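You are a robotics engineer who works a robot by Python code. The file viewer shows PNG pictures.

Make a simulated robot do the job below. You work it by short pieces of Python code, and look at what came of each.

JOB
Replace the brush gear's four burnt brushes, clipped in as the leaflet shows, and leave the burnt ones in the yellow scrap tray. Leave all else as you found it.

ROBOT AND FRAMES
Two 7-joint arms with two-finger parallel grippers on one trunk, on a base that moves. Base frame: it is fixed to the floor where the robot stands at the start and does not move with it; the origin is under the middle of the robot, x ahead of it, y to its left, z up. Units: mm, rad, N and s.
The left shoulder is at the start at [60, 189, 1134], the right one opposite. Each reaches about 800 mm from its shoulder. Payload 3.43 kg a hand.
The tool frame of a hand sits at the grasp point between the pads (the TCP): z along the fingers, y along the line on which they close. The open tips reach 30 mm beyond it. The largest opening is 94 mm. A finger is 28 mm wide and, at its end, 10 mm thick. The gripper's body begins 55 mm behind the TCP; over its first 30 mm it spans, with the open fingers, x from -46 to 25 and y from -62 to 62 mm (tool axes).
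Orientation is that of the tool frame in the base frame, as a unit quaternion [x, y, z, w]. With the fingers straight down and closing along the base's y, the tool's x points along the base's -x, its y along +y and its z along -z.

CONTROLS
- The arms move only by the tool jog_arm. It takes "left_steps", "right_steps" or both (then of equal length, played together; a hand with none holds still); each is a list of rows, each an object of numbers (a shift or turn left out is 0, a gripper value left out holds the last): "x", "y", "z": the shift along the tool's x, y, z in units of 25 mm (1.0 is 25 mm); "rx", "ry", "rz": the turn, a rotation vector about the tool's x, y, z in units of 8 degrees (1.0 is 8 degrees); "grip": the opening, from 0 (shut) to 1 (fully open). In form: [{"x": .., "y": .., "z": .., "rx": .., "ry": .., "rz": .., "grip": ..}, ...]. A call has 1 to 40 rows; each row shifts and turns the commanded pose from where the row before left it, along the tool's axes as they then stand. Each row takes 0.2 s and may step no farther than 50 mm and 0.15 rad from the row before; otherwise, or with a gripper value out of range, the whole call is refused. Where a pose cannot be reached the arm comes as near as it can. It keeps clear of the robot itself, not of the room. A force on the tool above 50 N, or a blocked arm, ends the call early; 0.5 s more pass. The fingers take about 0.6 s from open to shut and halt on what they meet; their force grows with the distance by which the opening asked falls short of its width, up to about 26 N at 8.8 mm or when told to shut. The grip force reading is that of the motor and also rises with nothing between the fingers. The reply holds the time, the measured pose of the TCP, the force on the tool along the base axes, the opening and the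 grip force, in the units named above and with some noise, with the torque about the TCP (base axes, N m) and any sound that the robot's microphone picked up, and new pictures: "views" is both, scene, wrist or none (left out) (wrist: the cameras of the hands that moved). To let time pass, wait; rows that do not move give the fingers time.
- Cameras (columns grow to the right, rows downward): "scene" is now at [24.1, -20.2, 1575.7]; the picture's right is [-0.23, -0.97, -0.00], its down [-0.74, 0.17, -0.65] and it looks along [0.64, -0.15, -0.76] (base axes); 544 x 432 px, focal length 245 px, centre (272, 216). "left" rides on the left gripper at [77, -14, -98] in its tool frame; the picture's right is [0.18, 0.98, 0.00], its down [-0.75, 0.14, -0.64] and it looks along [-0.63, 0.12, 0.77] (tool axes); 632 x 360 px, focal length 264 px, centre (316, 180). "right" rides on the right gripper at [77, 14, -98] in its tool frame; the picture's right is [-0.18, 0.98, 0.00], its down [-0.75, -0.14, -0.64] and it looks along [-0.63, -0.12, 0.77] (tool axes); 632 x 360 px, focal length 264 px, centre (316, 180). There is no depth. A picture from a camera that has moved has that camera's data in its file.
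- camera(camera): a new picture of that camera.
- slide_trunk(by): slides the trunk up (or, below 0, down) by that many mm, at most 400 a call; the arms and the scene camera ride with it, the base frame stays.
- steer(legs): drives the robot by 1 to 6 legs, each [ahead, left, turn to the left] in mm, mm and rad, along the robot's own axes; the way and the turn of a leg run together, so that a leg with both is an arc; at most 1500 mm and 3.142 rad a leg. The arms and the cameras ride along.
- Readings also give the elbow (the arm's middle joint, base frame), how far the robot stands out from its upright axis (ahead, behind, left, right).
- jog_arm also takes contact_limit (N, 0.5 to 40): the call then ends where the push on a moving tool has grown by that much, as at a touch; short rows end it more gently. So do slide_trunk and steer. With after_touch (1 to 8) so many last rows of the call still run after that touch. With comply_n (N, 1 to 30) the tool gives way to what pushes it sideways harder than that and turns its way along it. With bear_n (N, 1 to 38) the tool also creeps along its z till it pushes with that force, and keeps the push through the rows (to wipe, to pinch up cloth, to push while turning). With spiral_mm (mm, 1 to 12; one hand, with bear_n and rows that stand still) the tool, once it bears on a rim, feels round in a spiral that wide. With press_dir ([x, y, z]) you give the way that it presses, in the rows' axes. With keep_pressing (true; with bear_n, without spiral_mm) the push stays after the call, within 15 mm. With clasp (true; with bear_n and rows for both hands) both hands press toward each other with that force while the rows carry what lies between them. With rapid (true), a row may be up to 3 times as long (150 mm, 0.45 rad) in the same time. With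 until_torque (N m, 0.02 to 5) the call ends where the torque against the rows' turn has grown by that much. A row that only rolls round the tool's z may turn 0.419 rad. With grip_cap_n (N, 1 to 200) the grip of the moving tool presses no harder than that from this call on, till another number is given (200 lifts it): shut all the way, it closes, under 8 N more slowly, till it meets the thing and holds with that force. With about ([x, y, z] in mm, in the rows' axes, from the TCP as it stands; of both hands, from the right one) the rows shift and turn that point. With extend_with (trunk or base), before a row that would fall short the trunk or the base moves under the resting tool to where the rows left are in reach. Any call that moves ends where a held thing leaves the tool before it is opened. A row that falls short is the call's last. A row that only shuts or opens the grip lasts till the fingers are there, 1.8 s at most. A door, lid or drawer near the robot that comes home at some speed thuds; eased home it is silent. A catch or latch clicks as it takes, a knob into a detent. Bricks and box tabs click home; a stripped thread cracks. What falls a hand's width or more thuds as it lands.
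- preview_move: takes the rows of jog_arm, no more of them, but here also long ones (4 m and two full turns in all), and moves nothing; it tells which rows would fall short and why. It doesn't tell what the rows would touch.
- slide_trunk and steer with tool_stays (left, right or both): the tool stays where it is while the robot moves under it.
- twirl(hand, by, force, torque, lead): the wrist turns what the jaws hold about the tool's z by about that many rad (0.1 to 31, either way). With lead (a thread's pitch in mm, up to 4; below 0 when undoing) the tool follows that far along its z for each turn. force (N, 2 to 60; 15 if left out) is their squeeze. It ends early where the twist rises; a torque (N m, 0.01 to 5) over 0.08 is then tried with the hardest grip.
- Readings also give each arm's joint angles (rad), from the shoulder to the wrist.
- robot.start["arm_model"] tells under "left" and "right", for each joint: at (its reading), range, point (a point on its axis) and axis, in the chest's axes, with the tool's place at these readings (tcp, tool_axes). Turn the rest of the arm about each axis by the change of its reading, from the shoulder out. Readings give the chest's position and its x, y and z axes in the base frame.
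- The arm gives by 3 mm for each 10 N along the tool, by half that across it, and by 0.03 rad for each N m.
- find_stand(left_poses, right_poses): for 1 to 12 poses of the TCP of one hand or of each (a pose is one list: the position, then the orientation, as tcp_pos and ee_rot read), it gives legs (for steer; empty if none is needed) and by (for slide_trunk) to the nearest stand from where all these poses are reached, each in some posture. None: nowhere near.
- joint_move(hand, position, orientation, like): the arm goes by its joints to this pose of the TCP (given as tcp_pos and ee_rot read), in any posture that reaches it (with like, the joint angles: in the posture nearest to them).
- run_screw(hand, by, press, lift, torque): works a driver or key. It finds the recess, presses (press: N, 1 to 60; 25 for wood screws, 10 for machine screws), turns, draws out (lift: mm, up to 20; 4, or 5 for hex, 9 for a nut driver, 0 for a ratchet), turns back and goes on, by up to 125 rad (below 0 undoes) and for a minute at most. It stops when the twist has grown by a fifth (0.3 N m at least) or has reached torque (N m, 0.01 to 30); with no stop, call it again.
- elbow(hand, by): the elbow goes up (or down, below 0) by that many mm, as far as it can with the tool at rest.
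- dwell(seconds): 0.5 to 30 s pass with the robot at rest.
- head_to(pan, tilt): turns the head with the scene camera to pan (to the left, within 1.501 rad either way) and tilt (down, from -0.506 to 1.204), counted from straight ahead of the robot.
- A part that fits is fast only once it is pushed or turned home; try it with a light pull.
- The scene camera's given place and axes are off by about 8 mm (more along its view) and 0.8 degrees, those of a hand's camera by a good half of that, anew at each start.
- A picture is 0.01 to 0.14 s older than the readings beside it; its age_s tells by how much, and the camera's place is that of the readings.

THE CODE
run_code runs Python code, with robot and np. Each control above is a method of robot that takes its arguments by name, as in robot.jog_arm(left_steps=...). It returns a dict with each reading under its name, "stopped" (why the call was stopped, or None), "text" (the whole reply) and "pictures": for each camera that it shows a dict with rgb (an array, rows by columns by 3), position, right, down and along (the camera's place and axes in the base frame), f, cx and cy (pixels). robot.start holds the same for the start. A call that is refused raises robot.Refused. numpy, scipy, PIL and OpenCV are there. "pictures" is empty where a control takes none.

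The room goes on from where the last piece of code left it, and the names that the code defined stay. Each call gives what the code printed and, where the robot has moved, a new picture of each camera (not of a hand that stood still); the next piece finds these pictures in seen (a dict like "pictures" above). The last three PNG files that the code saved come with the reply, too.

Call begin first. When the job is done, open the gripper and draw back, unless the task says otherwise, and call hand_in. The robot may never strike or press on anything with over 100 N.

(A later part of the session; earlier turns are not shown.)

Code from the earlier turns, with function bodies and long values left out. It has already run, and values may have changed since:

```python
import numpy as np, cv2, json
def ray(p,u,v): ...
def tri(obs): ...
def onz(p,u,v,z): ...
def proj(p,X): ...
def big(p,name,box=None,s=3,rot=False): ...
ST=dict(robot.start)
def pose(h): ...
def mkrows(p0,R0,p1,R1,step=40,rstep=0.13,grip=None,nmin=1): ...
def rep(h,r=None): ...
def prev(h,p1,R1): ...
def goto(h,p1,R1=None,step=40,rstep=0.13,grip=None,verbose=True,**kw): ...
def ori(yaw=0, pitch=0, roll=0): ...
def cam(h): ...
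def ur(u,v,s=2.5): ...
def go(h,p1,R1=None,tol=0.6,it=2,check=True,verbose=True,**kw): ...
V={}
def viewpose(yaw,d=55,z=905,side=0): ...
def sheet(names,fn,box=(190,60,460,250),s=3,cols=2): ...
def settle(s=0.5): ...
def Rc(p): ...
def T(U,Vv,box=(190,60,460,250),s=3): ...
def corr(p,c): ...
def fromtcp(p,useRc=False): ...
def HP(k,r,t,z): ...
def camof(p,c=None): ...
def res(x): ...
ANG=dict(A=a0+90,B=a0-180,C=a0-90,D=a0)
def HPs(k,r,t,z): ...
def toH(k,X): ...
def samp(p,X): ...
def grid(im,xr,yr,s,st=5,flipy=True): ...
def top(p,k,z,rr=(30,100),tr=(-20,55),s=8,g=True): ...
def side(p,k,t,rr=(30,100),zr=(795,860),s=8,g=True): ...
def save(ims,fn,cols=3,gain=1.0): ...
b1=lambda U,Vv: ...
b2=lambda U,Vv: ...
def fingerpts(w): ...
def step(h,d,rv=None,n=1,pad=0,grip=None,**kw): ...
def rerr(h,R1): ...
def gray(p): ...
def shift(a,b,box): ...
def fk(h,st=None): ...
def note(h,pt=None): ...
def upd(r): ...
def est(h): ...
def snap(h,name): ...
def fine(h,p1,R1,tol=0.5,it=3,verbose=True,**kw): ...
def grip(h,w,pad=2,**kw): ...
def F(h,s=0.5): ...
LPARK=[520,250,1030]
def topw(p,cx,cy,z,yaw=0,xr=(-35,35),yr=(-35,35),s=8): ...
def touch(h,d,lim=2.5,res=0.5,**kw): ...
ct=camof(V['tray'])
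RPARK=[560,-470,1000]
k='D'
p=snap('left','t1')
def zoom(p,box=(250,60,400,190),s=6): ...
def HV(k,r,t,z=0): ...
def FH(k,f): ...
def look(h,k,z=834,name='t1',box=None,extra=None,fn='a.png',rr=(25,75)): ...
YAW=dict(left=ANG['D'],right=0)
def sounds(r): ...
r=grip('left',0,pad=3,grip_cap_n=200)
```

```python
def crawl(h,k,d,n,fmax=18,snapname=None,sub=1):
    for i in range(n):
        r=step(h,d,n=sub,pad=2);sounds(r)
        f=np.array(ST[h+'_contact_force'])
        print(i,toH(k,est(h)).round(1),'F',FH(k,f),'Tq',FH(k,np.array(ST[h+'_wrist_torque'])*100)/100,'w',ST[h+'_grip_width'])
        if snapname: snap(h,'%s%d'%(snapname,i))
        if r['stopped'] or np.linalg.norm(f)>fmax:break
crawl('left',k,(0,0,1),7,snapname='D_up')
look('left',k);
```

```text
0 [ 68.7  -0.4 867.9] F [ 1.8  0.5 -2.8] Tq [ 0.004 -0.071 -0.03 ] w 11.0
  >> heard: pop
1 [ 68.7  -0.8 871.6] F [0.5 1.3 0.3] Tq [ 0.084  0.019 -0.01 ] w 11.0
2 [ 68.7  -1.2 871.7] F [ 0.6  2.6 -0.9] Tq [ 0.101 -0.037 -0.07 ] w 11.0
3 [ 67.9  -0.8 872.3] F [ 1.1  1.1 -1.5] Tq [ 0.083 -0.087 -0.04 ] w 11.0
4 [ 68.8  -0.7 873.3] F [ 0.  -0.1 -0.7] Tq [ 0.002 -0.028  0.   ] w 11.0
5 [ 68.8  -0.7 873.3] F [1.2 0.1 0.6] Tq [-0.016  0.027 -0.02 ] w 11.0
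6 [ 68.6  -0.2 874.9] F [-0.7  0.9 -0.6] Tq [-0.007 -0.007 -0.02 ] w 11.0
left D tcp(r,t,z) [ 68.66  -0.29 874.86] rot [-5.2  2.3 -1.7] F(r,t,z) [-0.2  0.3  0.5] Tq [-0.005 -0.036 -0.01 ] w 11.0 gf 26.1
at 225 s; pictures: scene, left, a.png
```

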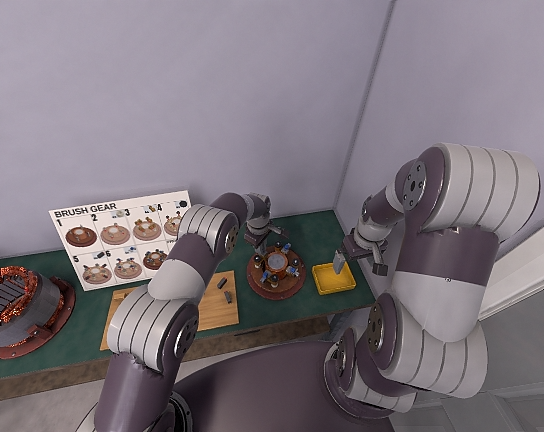

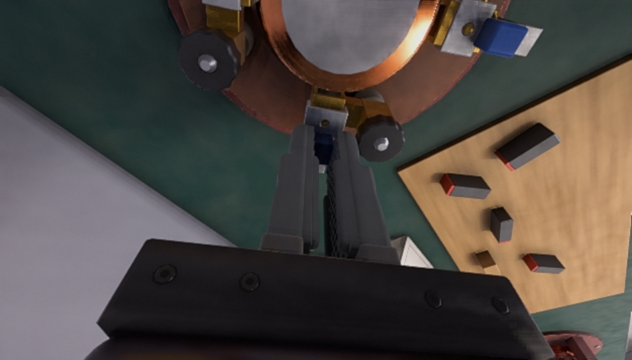

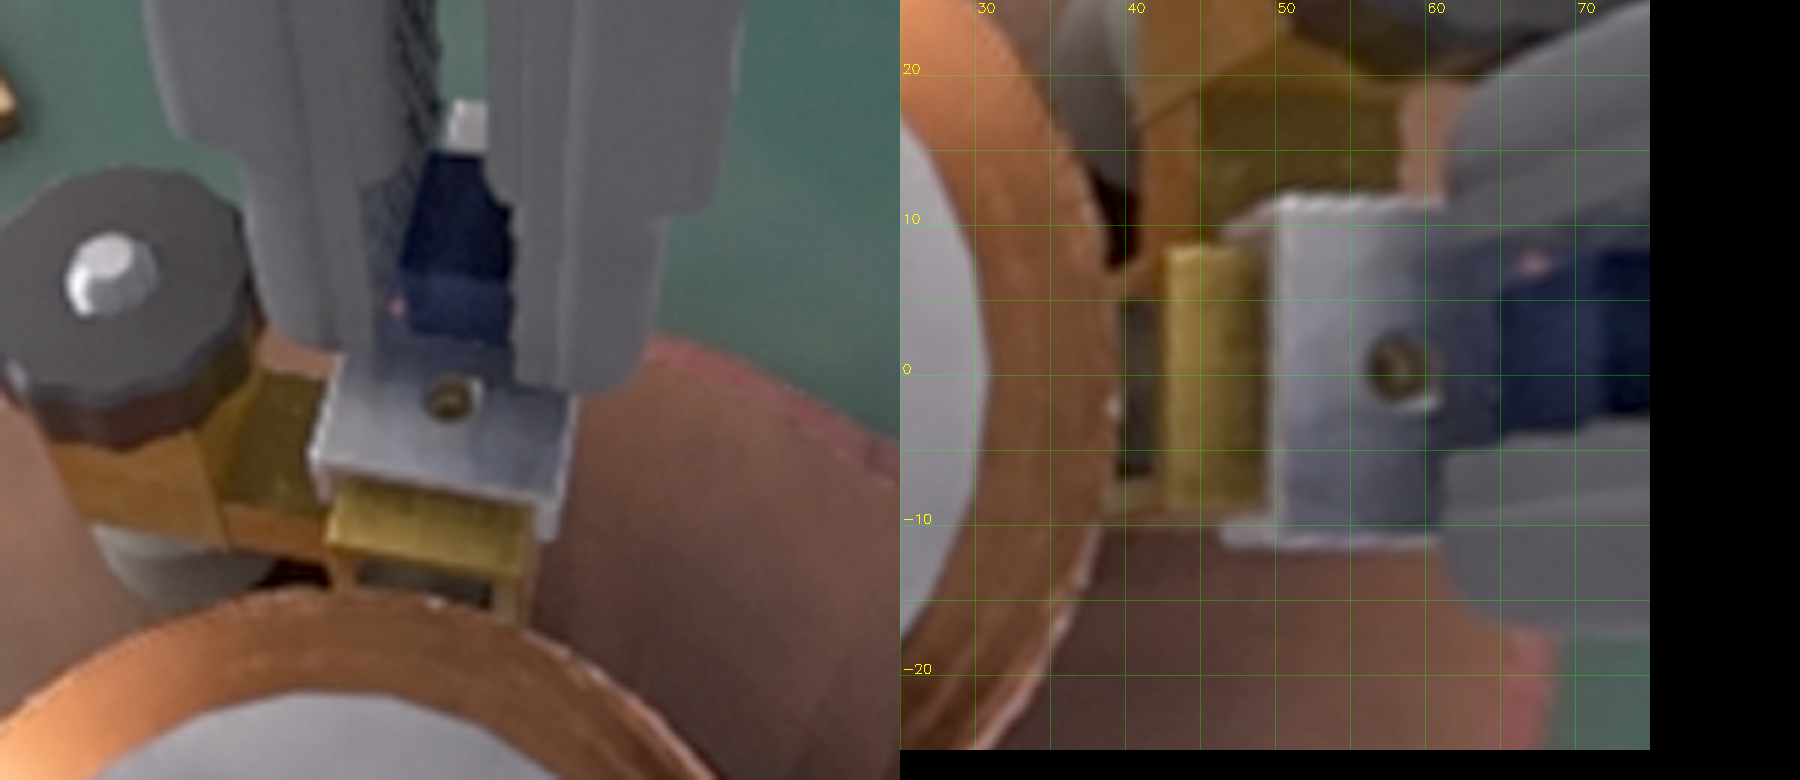

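```python
V['D_ref7']=V['t1']
crawl('left',k,(0,0,3),5,snapname='D_upb')
step('left',(0,0,60),n=3)
go('left',[640,0,1000],ori(20),it=0)
go('left',LPARK,ori(0),it=0)
snap('left','D_park')
YAW['right']=ANG[k]
go('right',[690,-330,960],ori(20),it=0,grip=22/94)
go('right',HP(k,82,0,900),ori(ANG[k]),it=0)
go('right',HP(k,82,0,875),ori(ANG[k]),it=0);fine('right',HP(k,82,0,875),ori(ANG[k]))
look('right',k,z=832,rr=(35,90));
```

```text
0 [ 68.8  -1.  877.2] F [ 1.   0.5 -0.2] Tq [-0.012 -0.029  0.   ] w 11.0
1 [ 68.4   0.4 880. ] F [ 0.1 -0.3 -0.9] Tq [-0.056 -0.017 -0.02 ] w 11.0
2 [ 68.6  -0.5 883.4] F [ 0.  -0.1 -0.5] Tq [-0.014 -0.001  0.01 ] w 11.0
3 [ 68.1  -0.8 886.6] F [ 0.7 -0.2 -1. ] Tq [-0.042 -0.002  0.01 ] w 11.0
4 [ 66.9  -0.4 889.6] F [-0.2 -0.4  0.5] Tq [ 0.009 -0.035  0.   ] w 11.0
left t 232.1 p [ 640.9    0.6 1000.8] z [ 0.001  0.004 -1.   ] x [-0.939 -0.344 -0.003] F [0.2, 0.3, -1.0] w 11.0 gf 26.0 stop None
left t 234.6 p [ 519.2  246.9 1025.2] z [-0.004 -0.006 -1.   ] x [-1.     0.     0.004] F [0.4, 0.1, -0.4] w 11.0 gf 26.0 stop None
right t 236.1 p [ 690.2 -331.2  961.5] z [-0.004 -0.001 -1.   ] x [-0.942 -0.335  0.004] F [0.3, 0.1, -0.3] w 22.1 gf 0.1 stop None
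right t 237.6 p [ 763.5 -227.7  898.4] z [ 0.003 -0.003 -1.   ] x [-0.739 -0.674 -0.   ] F [0.4, -0.3, -0.3] w 22.1 gf 0.1 stop None
right t 238.2 p [ 765.1 -229.5  876.4] z [-0.003  0.001 -1.   ] x [-0.749 -0.662  0.001] F [-0.8, -0.4, -0.8] w 22.1 gf 0.0 stop None
right fine err [0.158 0.368 0.292] [ 0.     0.    -3.523] F [-0.2, -0.7, 0.2] w 22.1
right D tcp(r,t,z) [ 81.96   0.35 875.41] rot [ 0.   0.  -3.5] F(r,t,z) [-0.9  0.4 -0.1] Tq [-0.051  0.032  0.01 ] w 22.1 gf 0.0
at 240 s; pictures: scene, right, left, a.png
```

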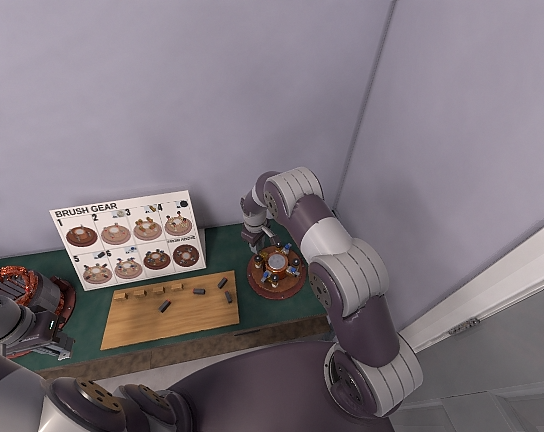

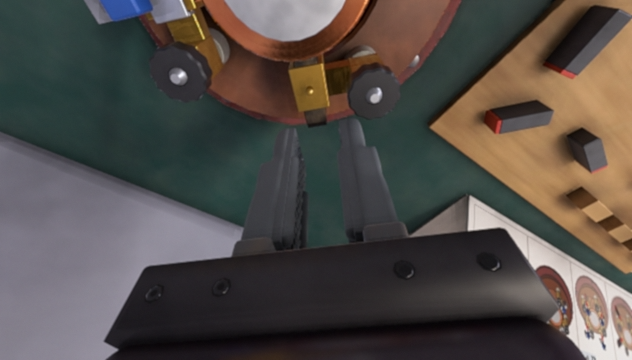

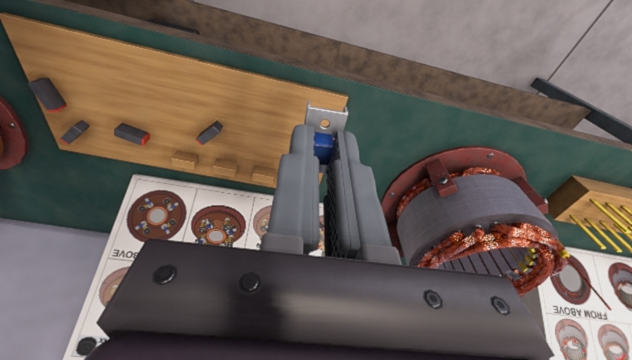

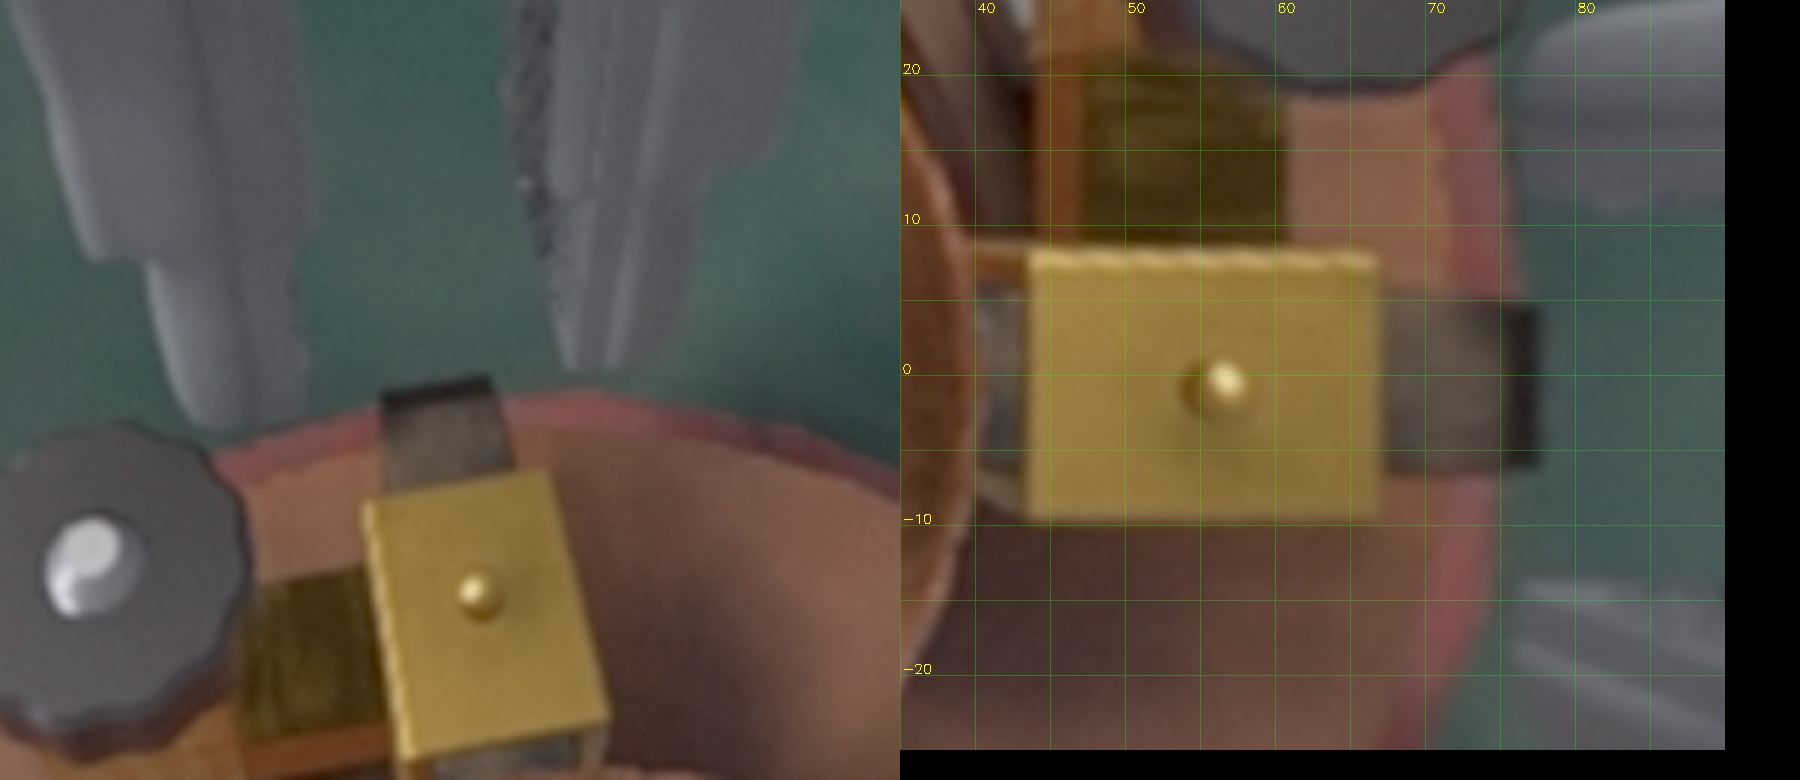

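```python
V['D_r_above']=V['t1']
grip('right',17.5)
step('right',HV(k,1.0,-1.0))
r=step('right',(0,0,-20),n=10,contact_limit=3);sounds(r)
look('right',k,z=832,rr=(35,90),fn='b.png');
if not r['stopped']:
    r=step('right',(0,0,-11.5),n=12,contact_limit=3);sounds(r)
    look('right',k,z=832,rr=(35,90));
```

```text
right D tcp(r,t,z) [ 83.84   1.29 855.13] rot [ 0.7 -1.9  4.7] F(r,t,z) [-0.9  0.4  0.9] Tq [0. 0. 0.] w 17.0 gf 0.1
  >> stopped in row 12 (right hand): the force on the tool changed by as much as was asked; the commanded pose now lies on the row's line, as far along as the tool got
right D tcp(r,t,z) [ 83.56   2.4  846.12] rot [ 0.7 -1.9  4.7] F(r,t,z) [ 0.3 -0.3  0.1] Tq [ 0.015 -0.013 -0.03 ] w 17.0 gf 0.1
at 248 s; pictures: scene, right, b.png, a.png
```

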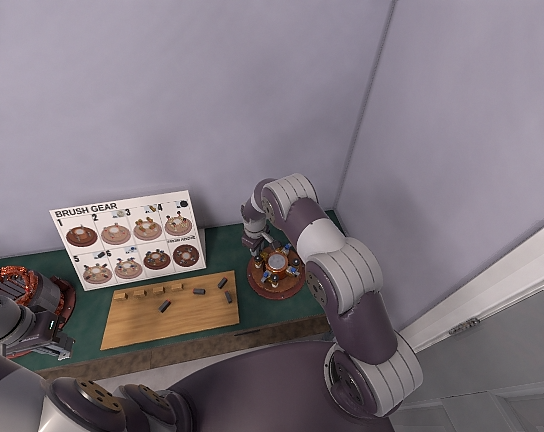

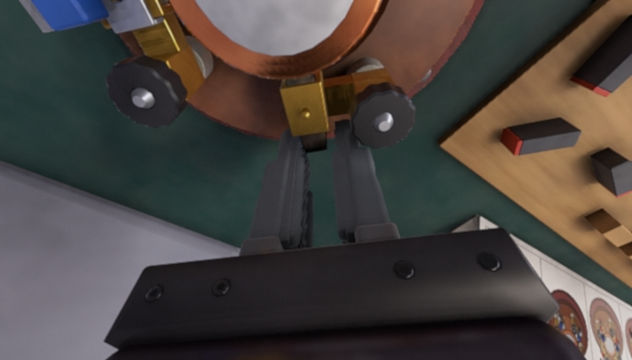

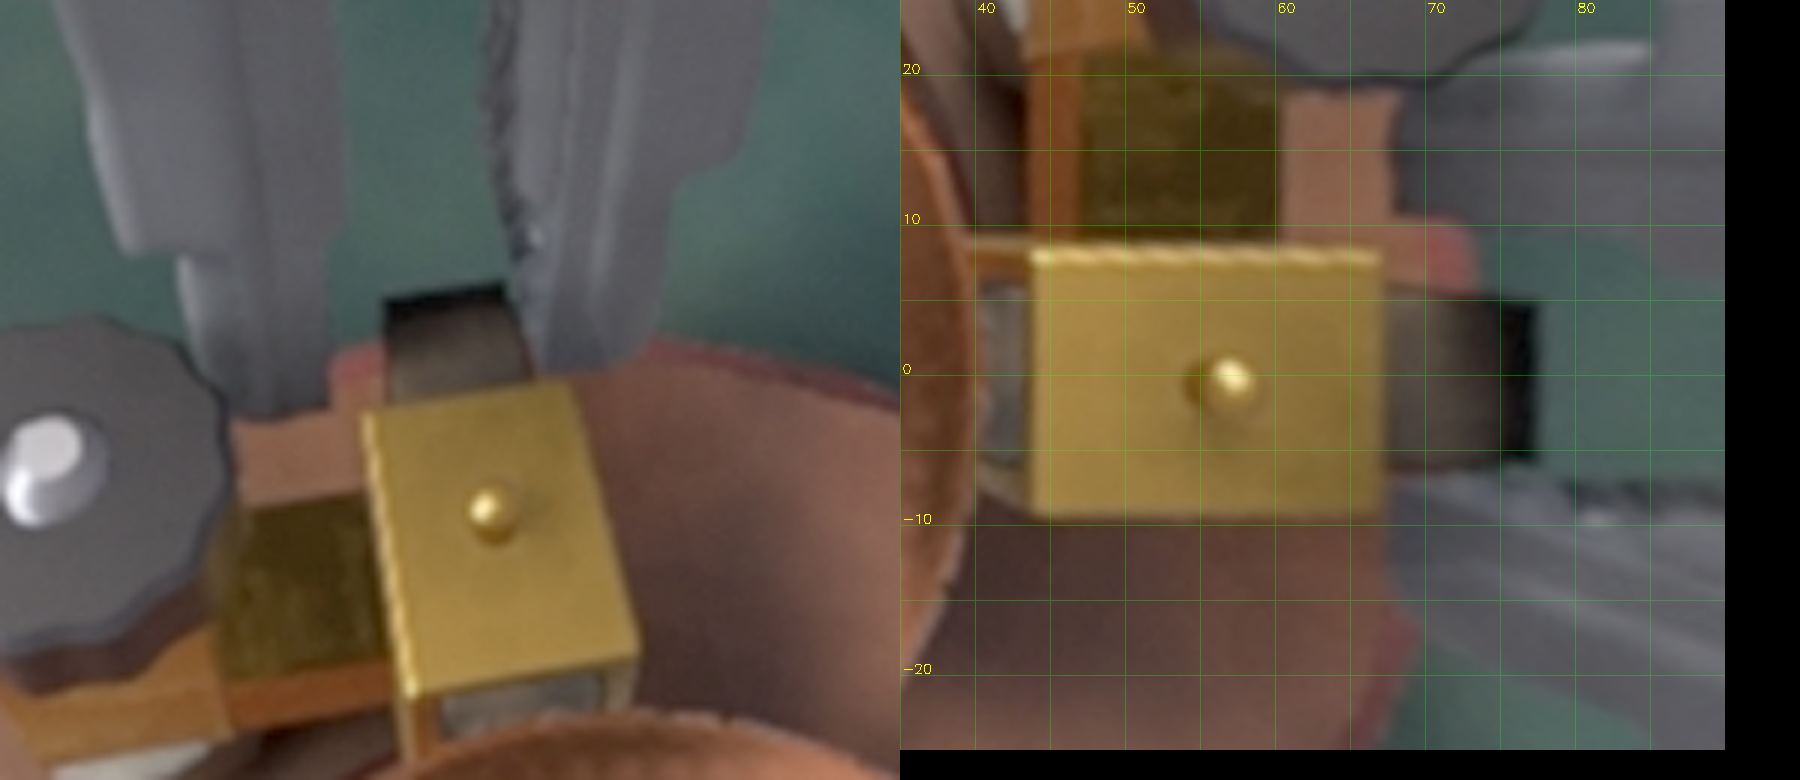

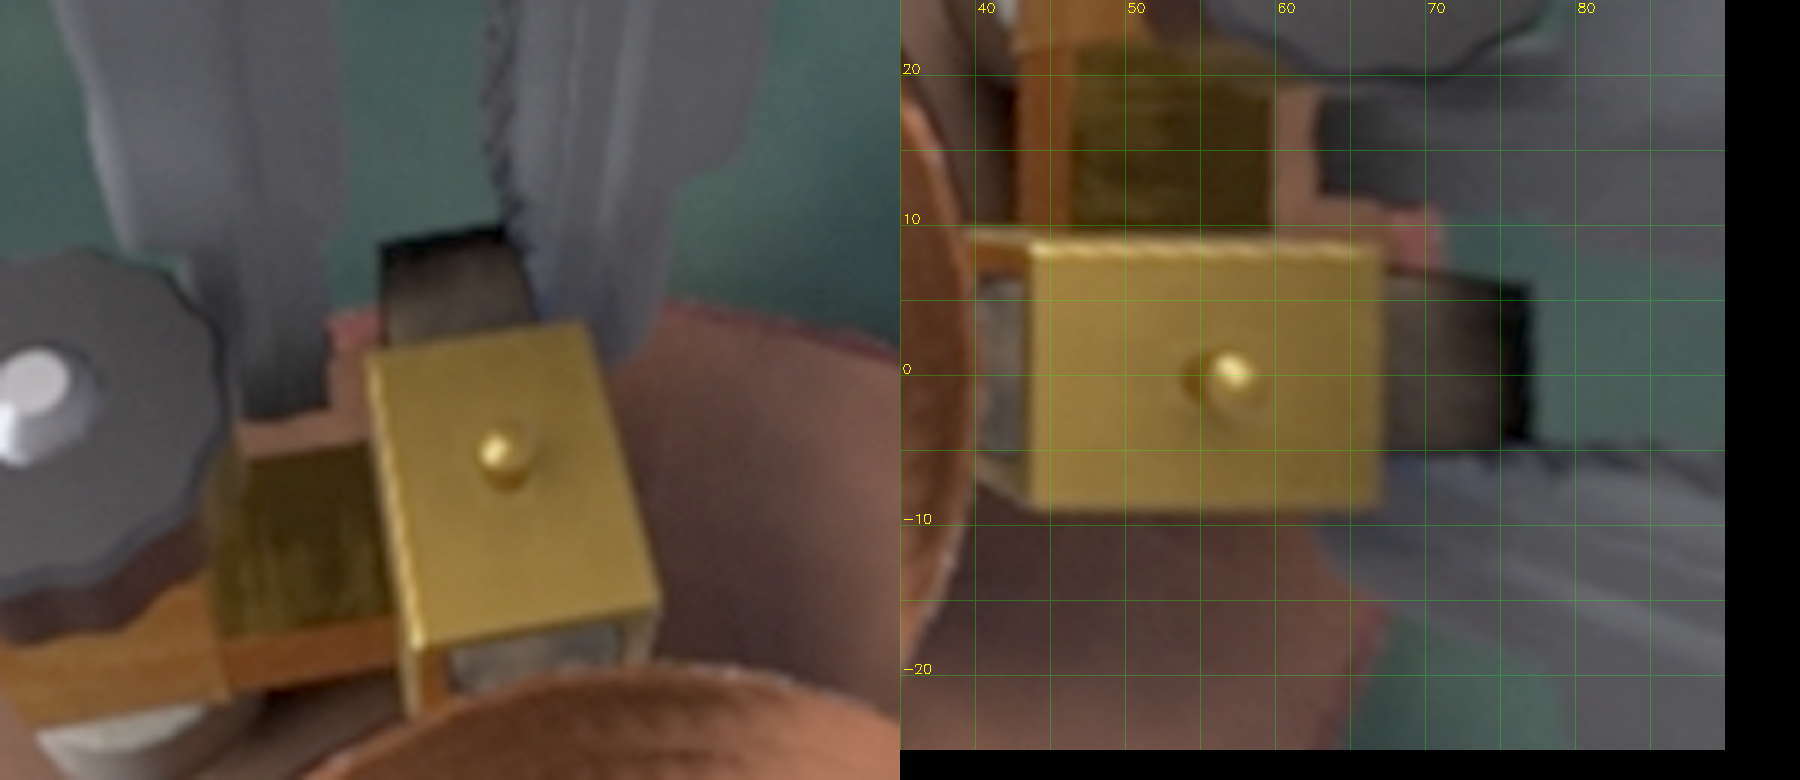

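```python
from scipy.ndimage import gaussian_filter1d as gf1
def edge(prof,xs,x0,sign,w=3.0):
    g=gf1(prof,3,order=1,axis=0)
    g=g*sign if g.ndim==1 else np.linalg.norm(g,axis=1)
    m=np.abs(xs-x0)<w;i=np.argmax(np.where(m,g,-1e9));return xs[i]
def holder(p,k,rs=((46,52),(61,65)),w=3.0):
    s=10;rr=np.arange(35,75,1/s);tt=np.arange(-15,15,1/s);r,t=np.meshgrid(rr,tt)
    im=samp(p,HPs(k,r,t,832)).astype(float);Y=im[...,1]+0.0
    Yb=im[...,1]-0.6*im[...,2]
    mr=np.any([(rr>a)&(rr<b) for a,b in rs],0);pt=Yb[:,mr].mean(1)
    t1,t2=edge(pt,tt,-9,1,w),edge(pt,tt,9,-1,w);tc=(t1+t2)/2
    mt_=(np.abs(tt-tc)<6);pr=Yb[mt_].mean(0)
    r1,r2=edge(pr,rr,43,1,w),edge(pr,rr,66.3,-1,w)
    return np.array([r1,r2,t1,t2])
def rel(p,k,verbose=True):
    e=holder(p,k);x=toH(k,p['tcp'])-np.array([(e[0]+e[1])/2-54.7,(e[2]+e[3])/2,0])
    if verbose:print('   edges',e.round(1),'size',round(e[1]-e[0],1),round(e[3]-e[2],1),'-> rel',x.round(2))
    return x
rel(V['D_r_above'],k);rel(V['t1'],k)
step('right',HV(k,-0.5,-2.3,-1))
rel(look('right',k,z=832,rr=(35,90)),k)
r=grip('right',0,pad=3);sounds(r)
rel(look('right',k,z=832,rr=(35,90),name='D_old'),k)
```

```text
edges [43.6 66.9 -9.6  8.4] size 23.3 18.0 -> rel [ 81.41   0.95 875.41]
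   edges [43.8 67.  -8.9  9. ] size 23.2 17.9 -> rel [ 82.86   2.35 846.12]
right D tcp(r,t,z) [ 83.45  -0.81 845.67] rot [1.9 0.7 4.7] F(r,t,z) [0.6 1.4 2. ] Tq [ 0.011  0.057 -0.03 ] w 17.3 gf 0.2
   edges [43.7 66.9 -8.9  8.9] size 23.2 17.8 -> rel [ 82.85  -0.81 845.67]
right D tcp(r,t,z) [ 82.63  -0.66 844.74] rot [-1.4  3.7  4.7] F(r,t,z) [1.1 0.2 1.5] Tq [-0.011  0.063  0.05 ] w 11.6 gf 25.6
   edges [42.7 65.8 -8.9  8.8] size 23.1 17.7 -> rel [ 83.08  -0.61 844.74]
at 251 s; pictures: scene, right, a.png
```

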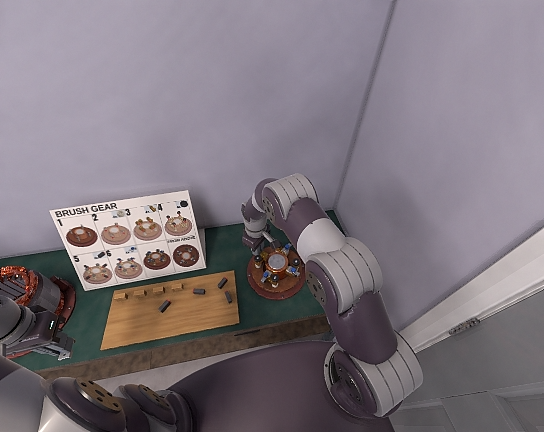

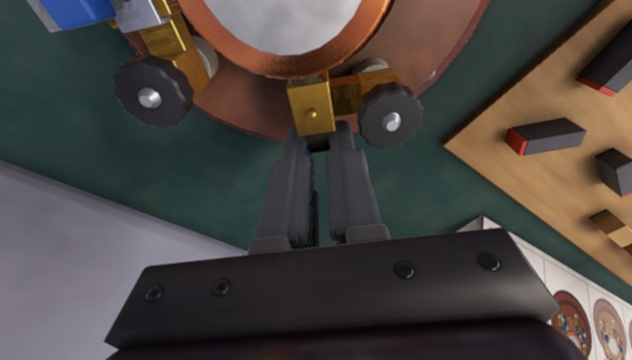

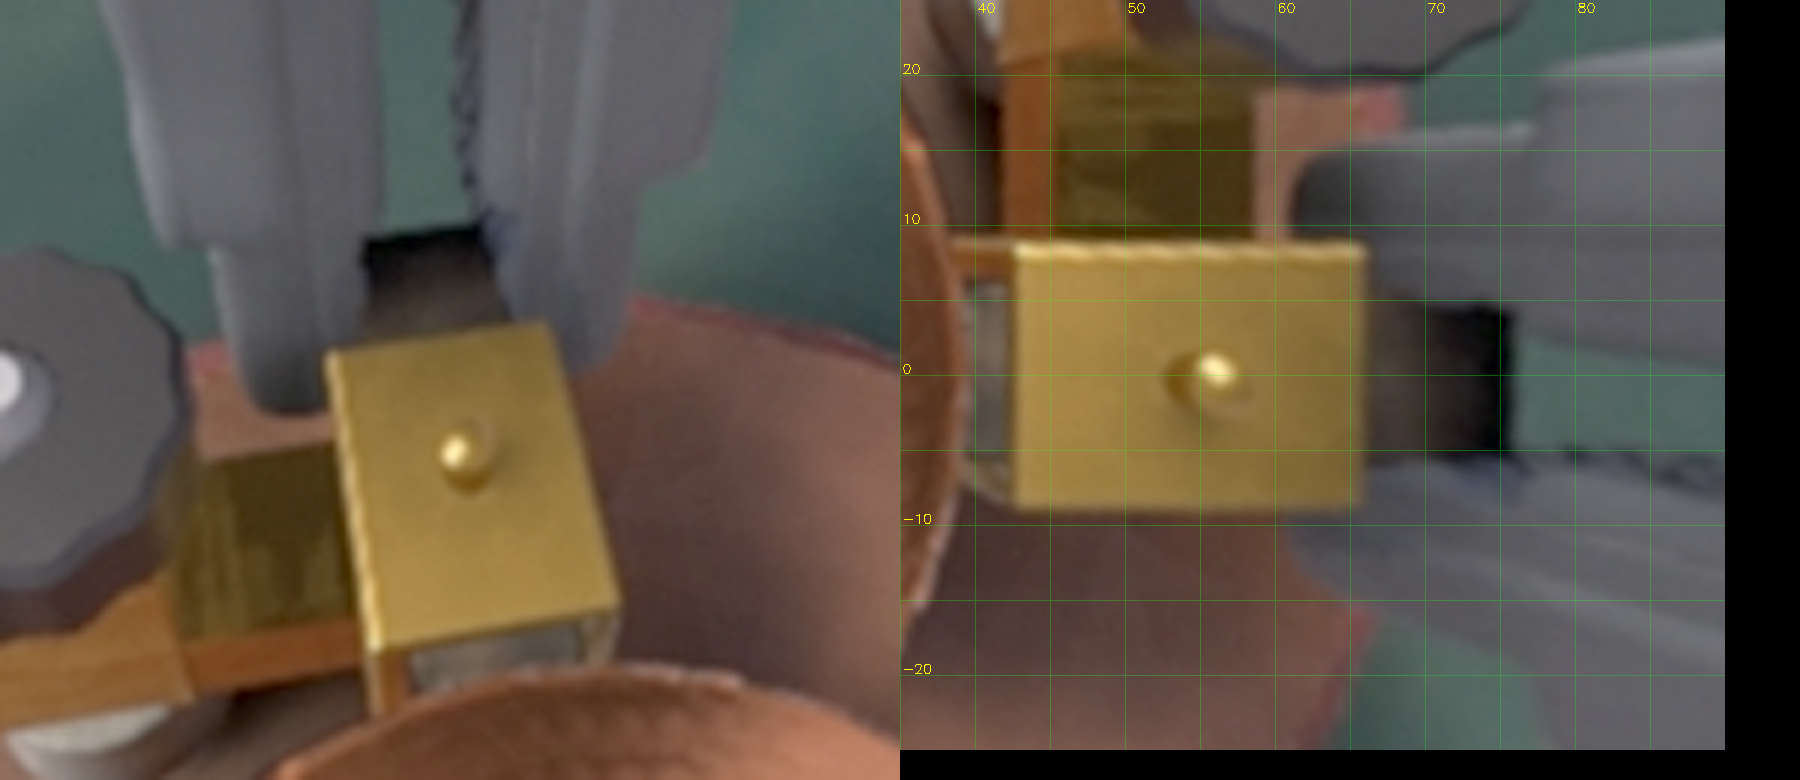

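```python
def crawl(h,k,d,n,fmax=18,snapname=None,sub=1,vis=False):
    for i in range(n):
        r=step(h,d,n=sub,pad=3);sounds(r)
        f=np.array(ST[h+'_contact_force']);x=''
        if snapname or vis:
            p=snap(h,'%s%d'%(snapname or 'v',i))
            if vis:x=rel(p,k,False).round(1)
        print(i,toH(k,est(h)).round(1),x,'F',FH(k,f),'Tq',FH(k,np.array(ST[h+'_wrist_torque'])*100)/100,'w',ST[h+'_grip_width'])
        if r['stopped'] or np.linalg.norm(f)>fmax:return False
    return True
crawl('right',k,HV(k,2,0),5,fmax=10,vis=True) and crawl('right',k,HV(k,4,0),6,fmax=10,vis=True,sub=2)
rel(look('right',k,z=832,rr=(35,95),name='D_oldout'),k)
```

```text
0 [ 84.4  -1.  845.3] [ 83.7  -0.5 845.3] F [-1.7  0.6  2.6] Tq [-0.041  0.104  0.   ] w 11.6
1 [ 85.4  -1.2 844.6] [ 85.   -0.7 844.6] F [-0.6  2.2  3.6] Tq [ 0.047  0.159 -0.02 ] w 11.6
2 [ 88.1  -1.2 844.8] [ 87.1  -0.7 844.8] F [-0.9  2.9  2. ] Tq [ 0.077  0.146 -0.04 ] w 11.6
3 [ 88.7  -1.3 844.6] [ 87.8  -0.6 844.6] F [-2.4  4.2  4.4] Tq [ 0.066  0.209 -0.11 ] w 11.6
4 [ 93.2  -1.4 845.9] [ 90.8  -0.4 845.9] F [-0.7  0.9  0.5] Tq [ 0.059  0.081 -0.05 ] w 11.6
0 [ 95.8  -1.3 844.4] [ 94.8  -0.7 844.4] F [-1.6  3.3  2.1] Tq [ 0.071  0.125 -0.08 ] w 11.6
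1 [100.7  -1.6 845. ] [ 99.2  -0.6 845. ] F [-1.6  3.2  1.6] Tq [ 0.103  0.176 -0.07 ] w 11.6
2 [104.2  -1.2 844.9] [102.8  -0.5 844.9] F [-0.8  2.2  2.7] Tq [ 0.02   0.143 -0.04 ] w 11.6
3 [107.8  -0.6 844. ] [106.4  -0.4 844. ] F [-2.6  0.6  4.9] Tq [ 0.017  0.32  -0.03 ] w 11.6
4 [113.1   0.4 846.7] [110.7   0.6 846.7] F [ 0.3 -0.5  0.4] Tq [0.04  0.045 0.   ] w 11.6
5 [115.7   0.2 846.8] [113.2   0.6 846.8] F [ 0.2 -0.3  0.2] Tq [ 0.    0.   -0.02] w 11.6
right D tcp(r,t,z) [115.66   0.23 846.84] rot [ 4.  -4.9  2.8] F(r,t,z) [ 0.5 -0.2 -0.5] Tq [-0.009  0.035  0.01 ] w 11.6 gf 25.7
   edges [45.9 68.5 -9.5  8.7] size 22.6 18.2 -> rel [113.16   0.63 846.84]
at 262 s; pictures: scene, right, a.png
```

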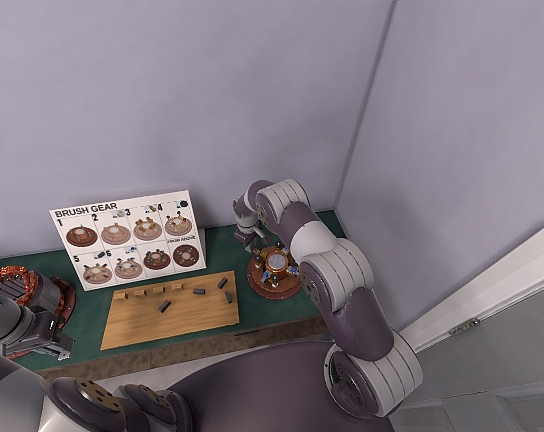

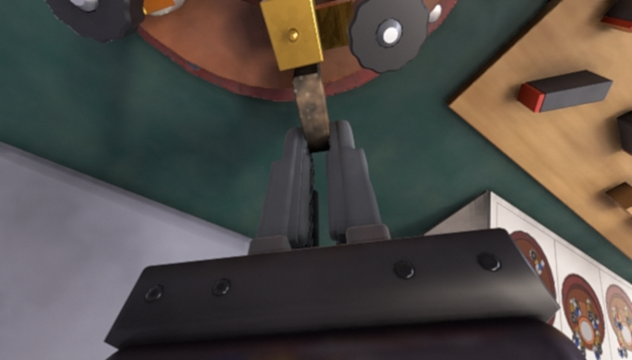

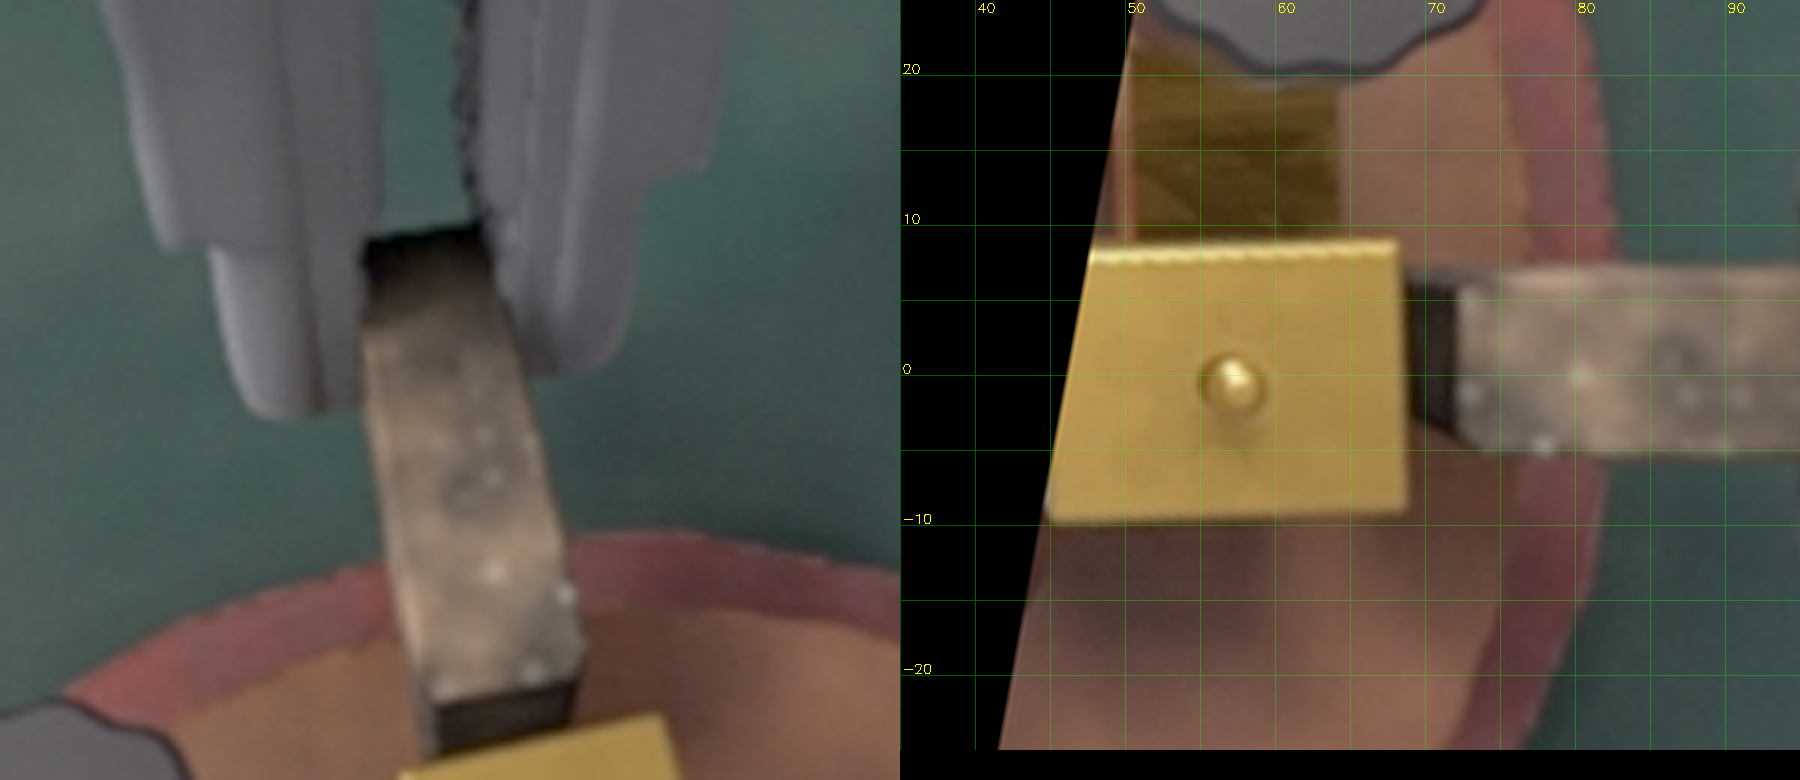

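```python
step('right',HV(k,6,0),n=2)
step('right',(0,0,50),n=3)
go('right',HP(k,75,0,895),ori(ANG[k]),it=0)
p=look('right',k,z=832,rr=(35,95),name='D_empty');rel(p,k)
save([top(V[n],k,832,rr=(30,80),tr=(-15,50),s=11) for n in ('D_r_above','D_old','D_empty')]+[top(V['v%d'%i],k,832,rr=(30,80),tr=(-15,50),s=11) for i in (0,3,4)],'b.png',gain=1.3)
```

```text
right t 264.7 p [ 757.3 -234.5  893.8] z [-0.004 -0.001 -1.   ] x [-0.749 -0.662  0.004] F [-0.4, 0.2, -0.3] w 11.6 gf 25.8 stop None
right D tcp(r,t,z) [ 73.3    0.81 895.19] rot [-1.4  3.7 -3.5] F(r,t,z) [-0.1 -0.1 -0.3] Tq [-0.001  0.014  0.   ] w 11.6 gf 25.9
   edges [ 45.1  63.3 -11.2   9.4] size 18.2 20.6 -> rel [ 73.8    1.71 895.19]
at 265 s; pictures: scene, right, a.png, b.png
```

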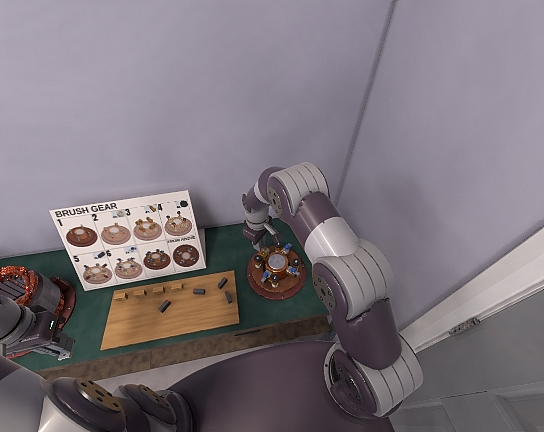

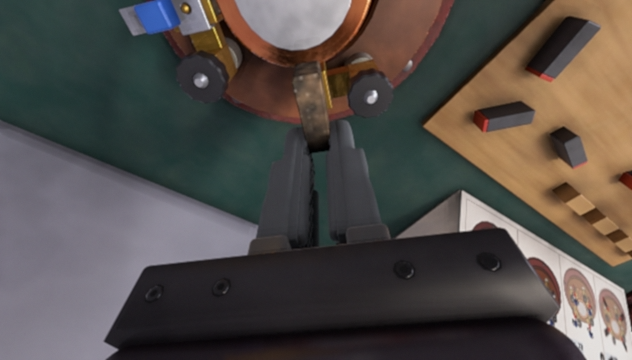

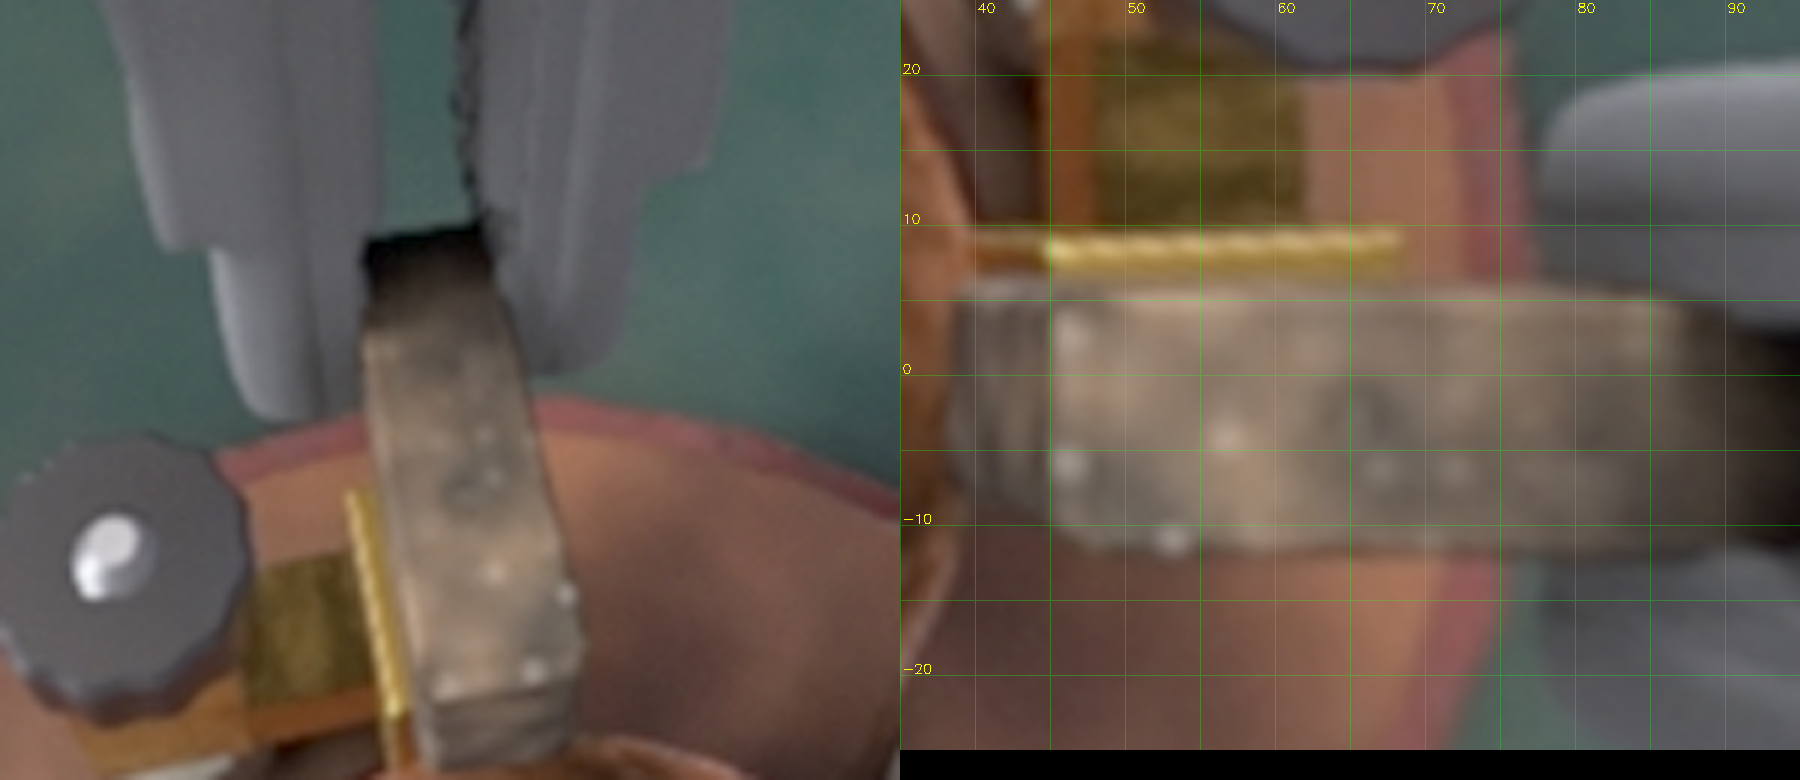

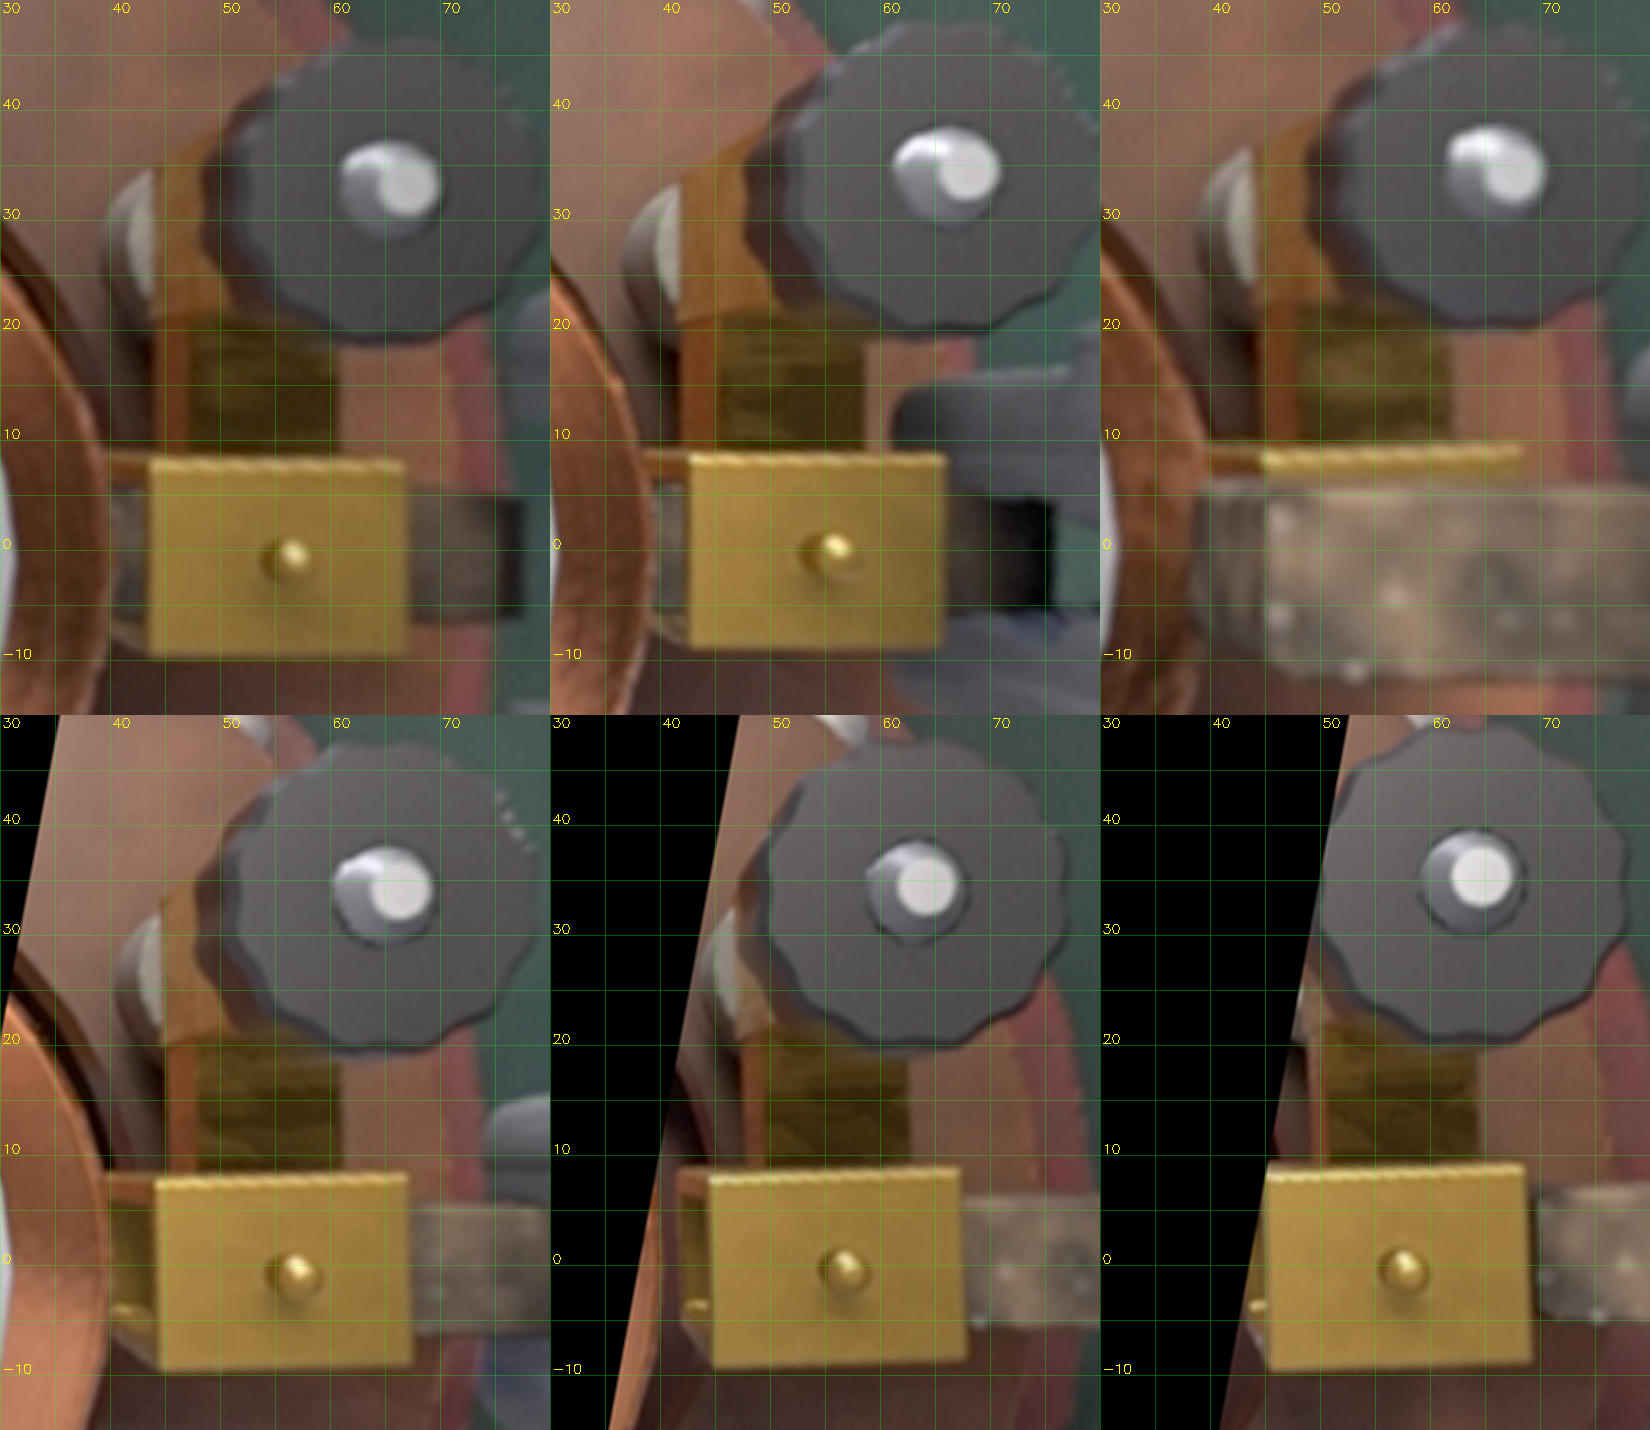

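```python
ct=camof(V['tray'])
print('wall',onz(ct,*ur(1055,548),762),onz(ct,*ur(1198,895),762))
step('right',(0,0,30),n=2)
go('right',[660,-420,925],ori(0),it=0)
go('right',[645,-470,860],ori(0),it=0)
settle();p=snap('right','tray2');print(ST['stands out'],ST['right_elbow'])
save([topw(p,626,-476,786,xr=(-70,70),yr=(-80,80),s=5),topw(V['tray'],626,-476,786,xr=(-70,70),yr=(-80,80),s=5)],'a.png')
```

```text
wall [ 672.06  -598.339  762.   ] [ 522.486 -585.698  762.   ]
right t 267.7 p [ 659.1 -423.2  921.6] z [ 0.004 -0.002 -1.   ] x [-1.    -0.004 -0.004] F [-0.3, 0.7, -0.7] w 11.6 gf 25.8 stop None
right t 268.7 p [ 644.9 -468.6  863.2] z [ 0.     0.004 -1.   ] x [-1.     0.002  0.   ] F [-0.6, -0.6, -0.2] w 11.6 gf 26.1 stop None
[441.0, 253.0, 458.0, 362.0] [534.7, -426.6, 1314.0]
at 269 s; pictures: scene, right, a.png
```

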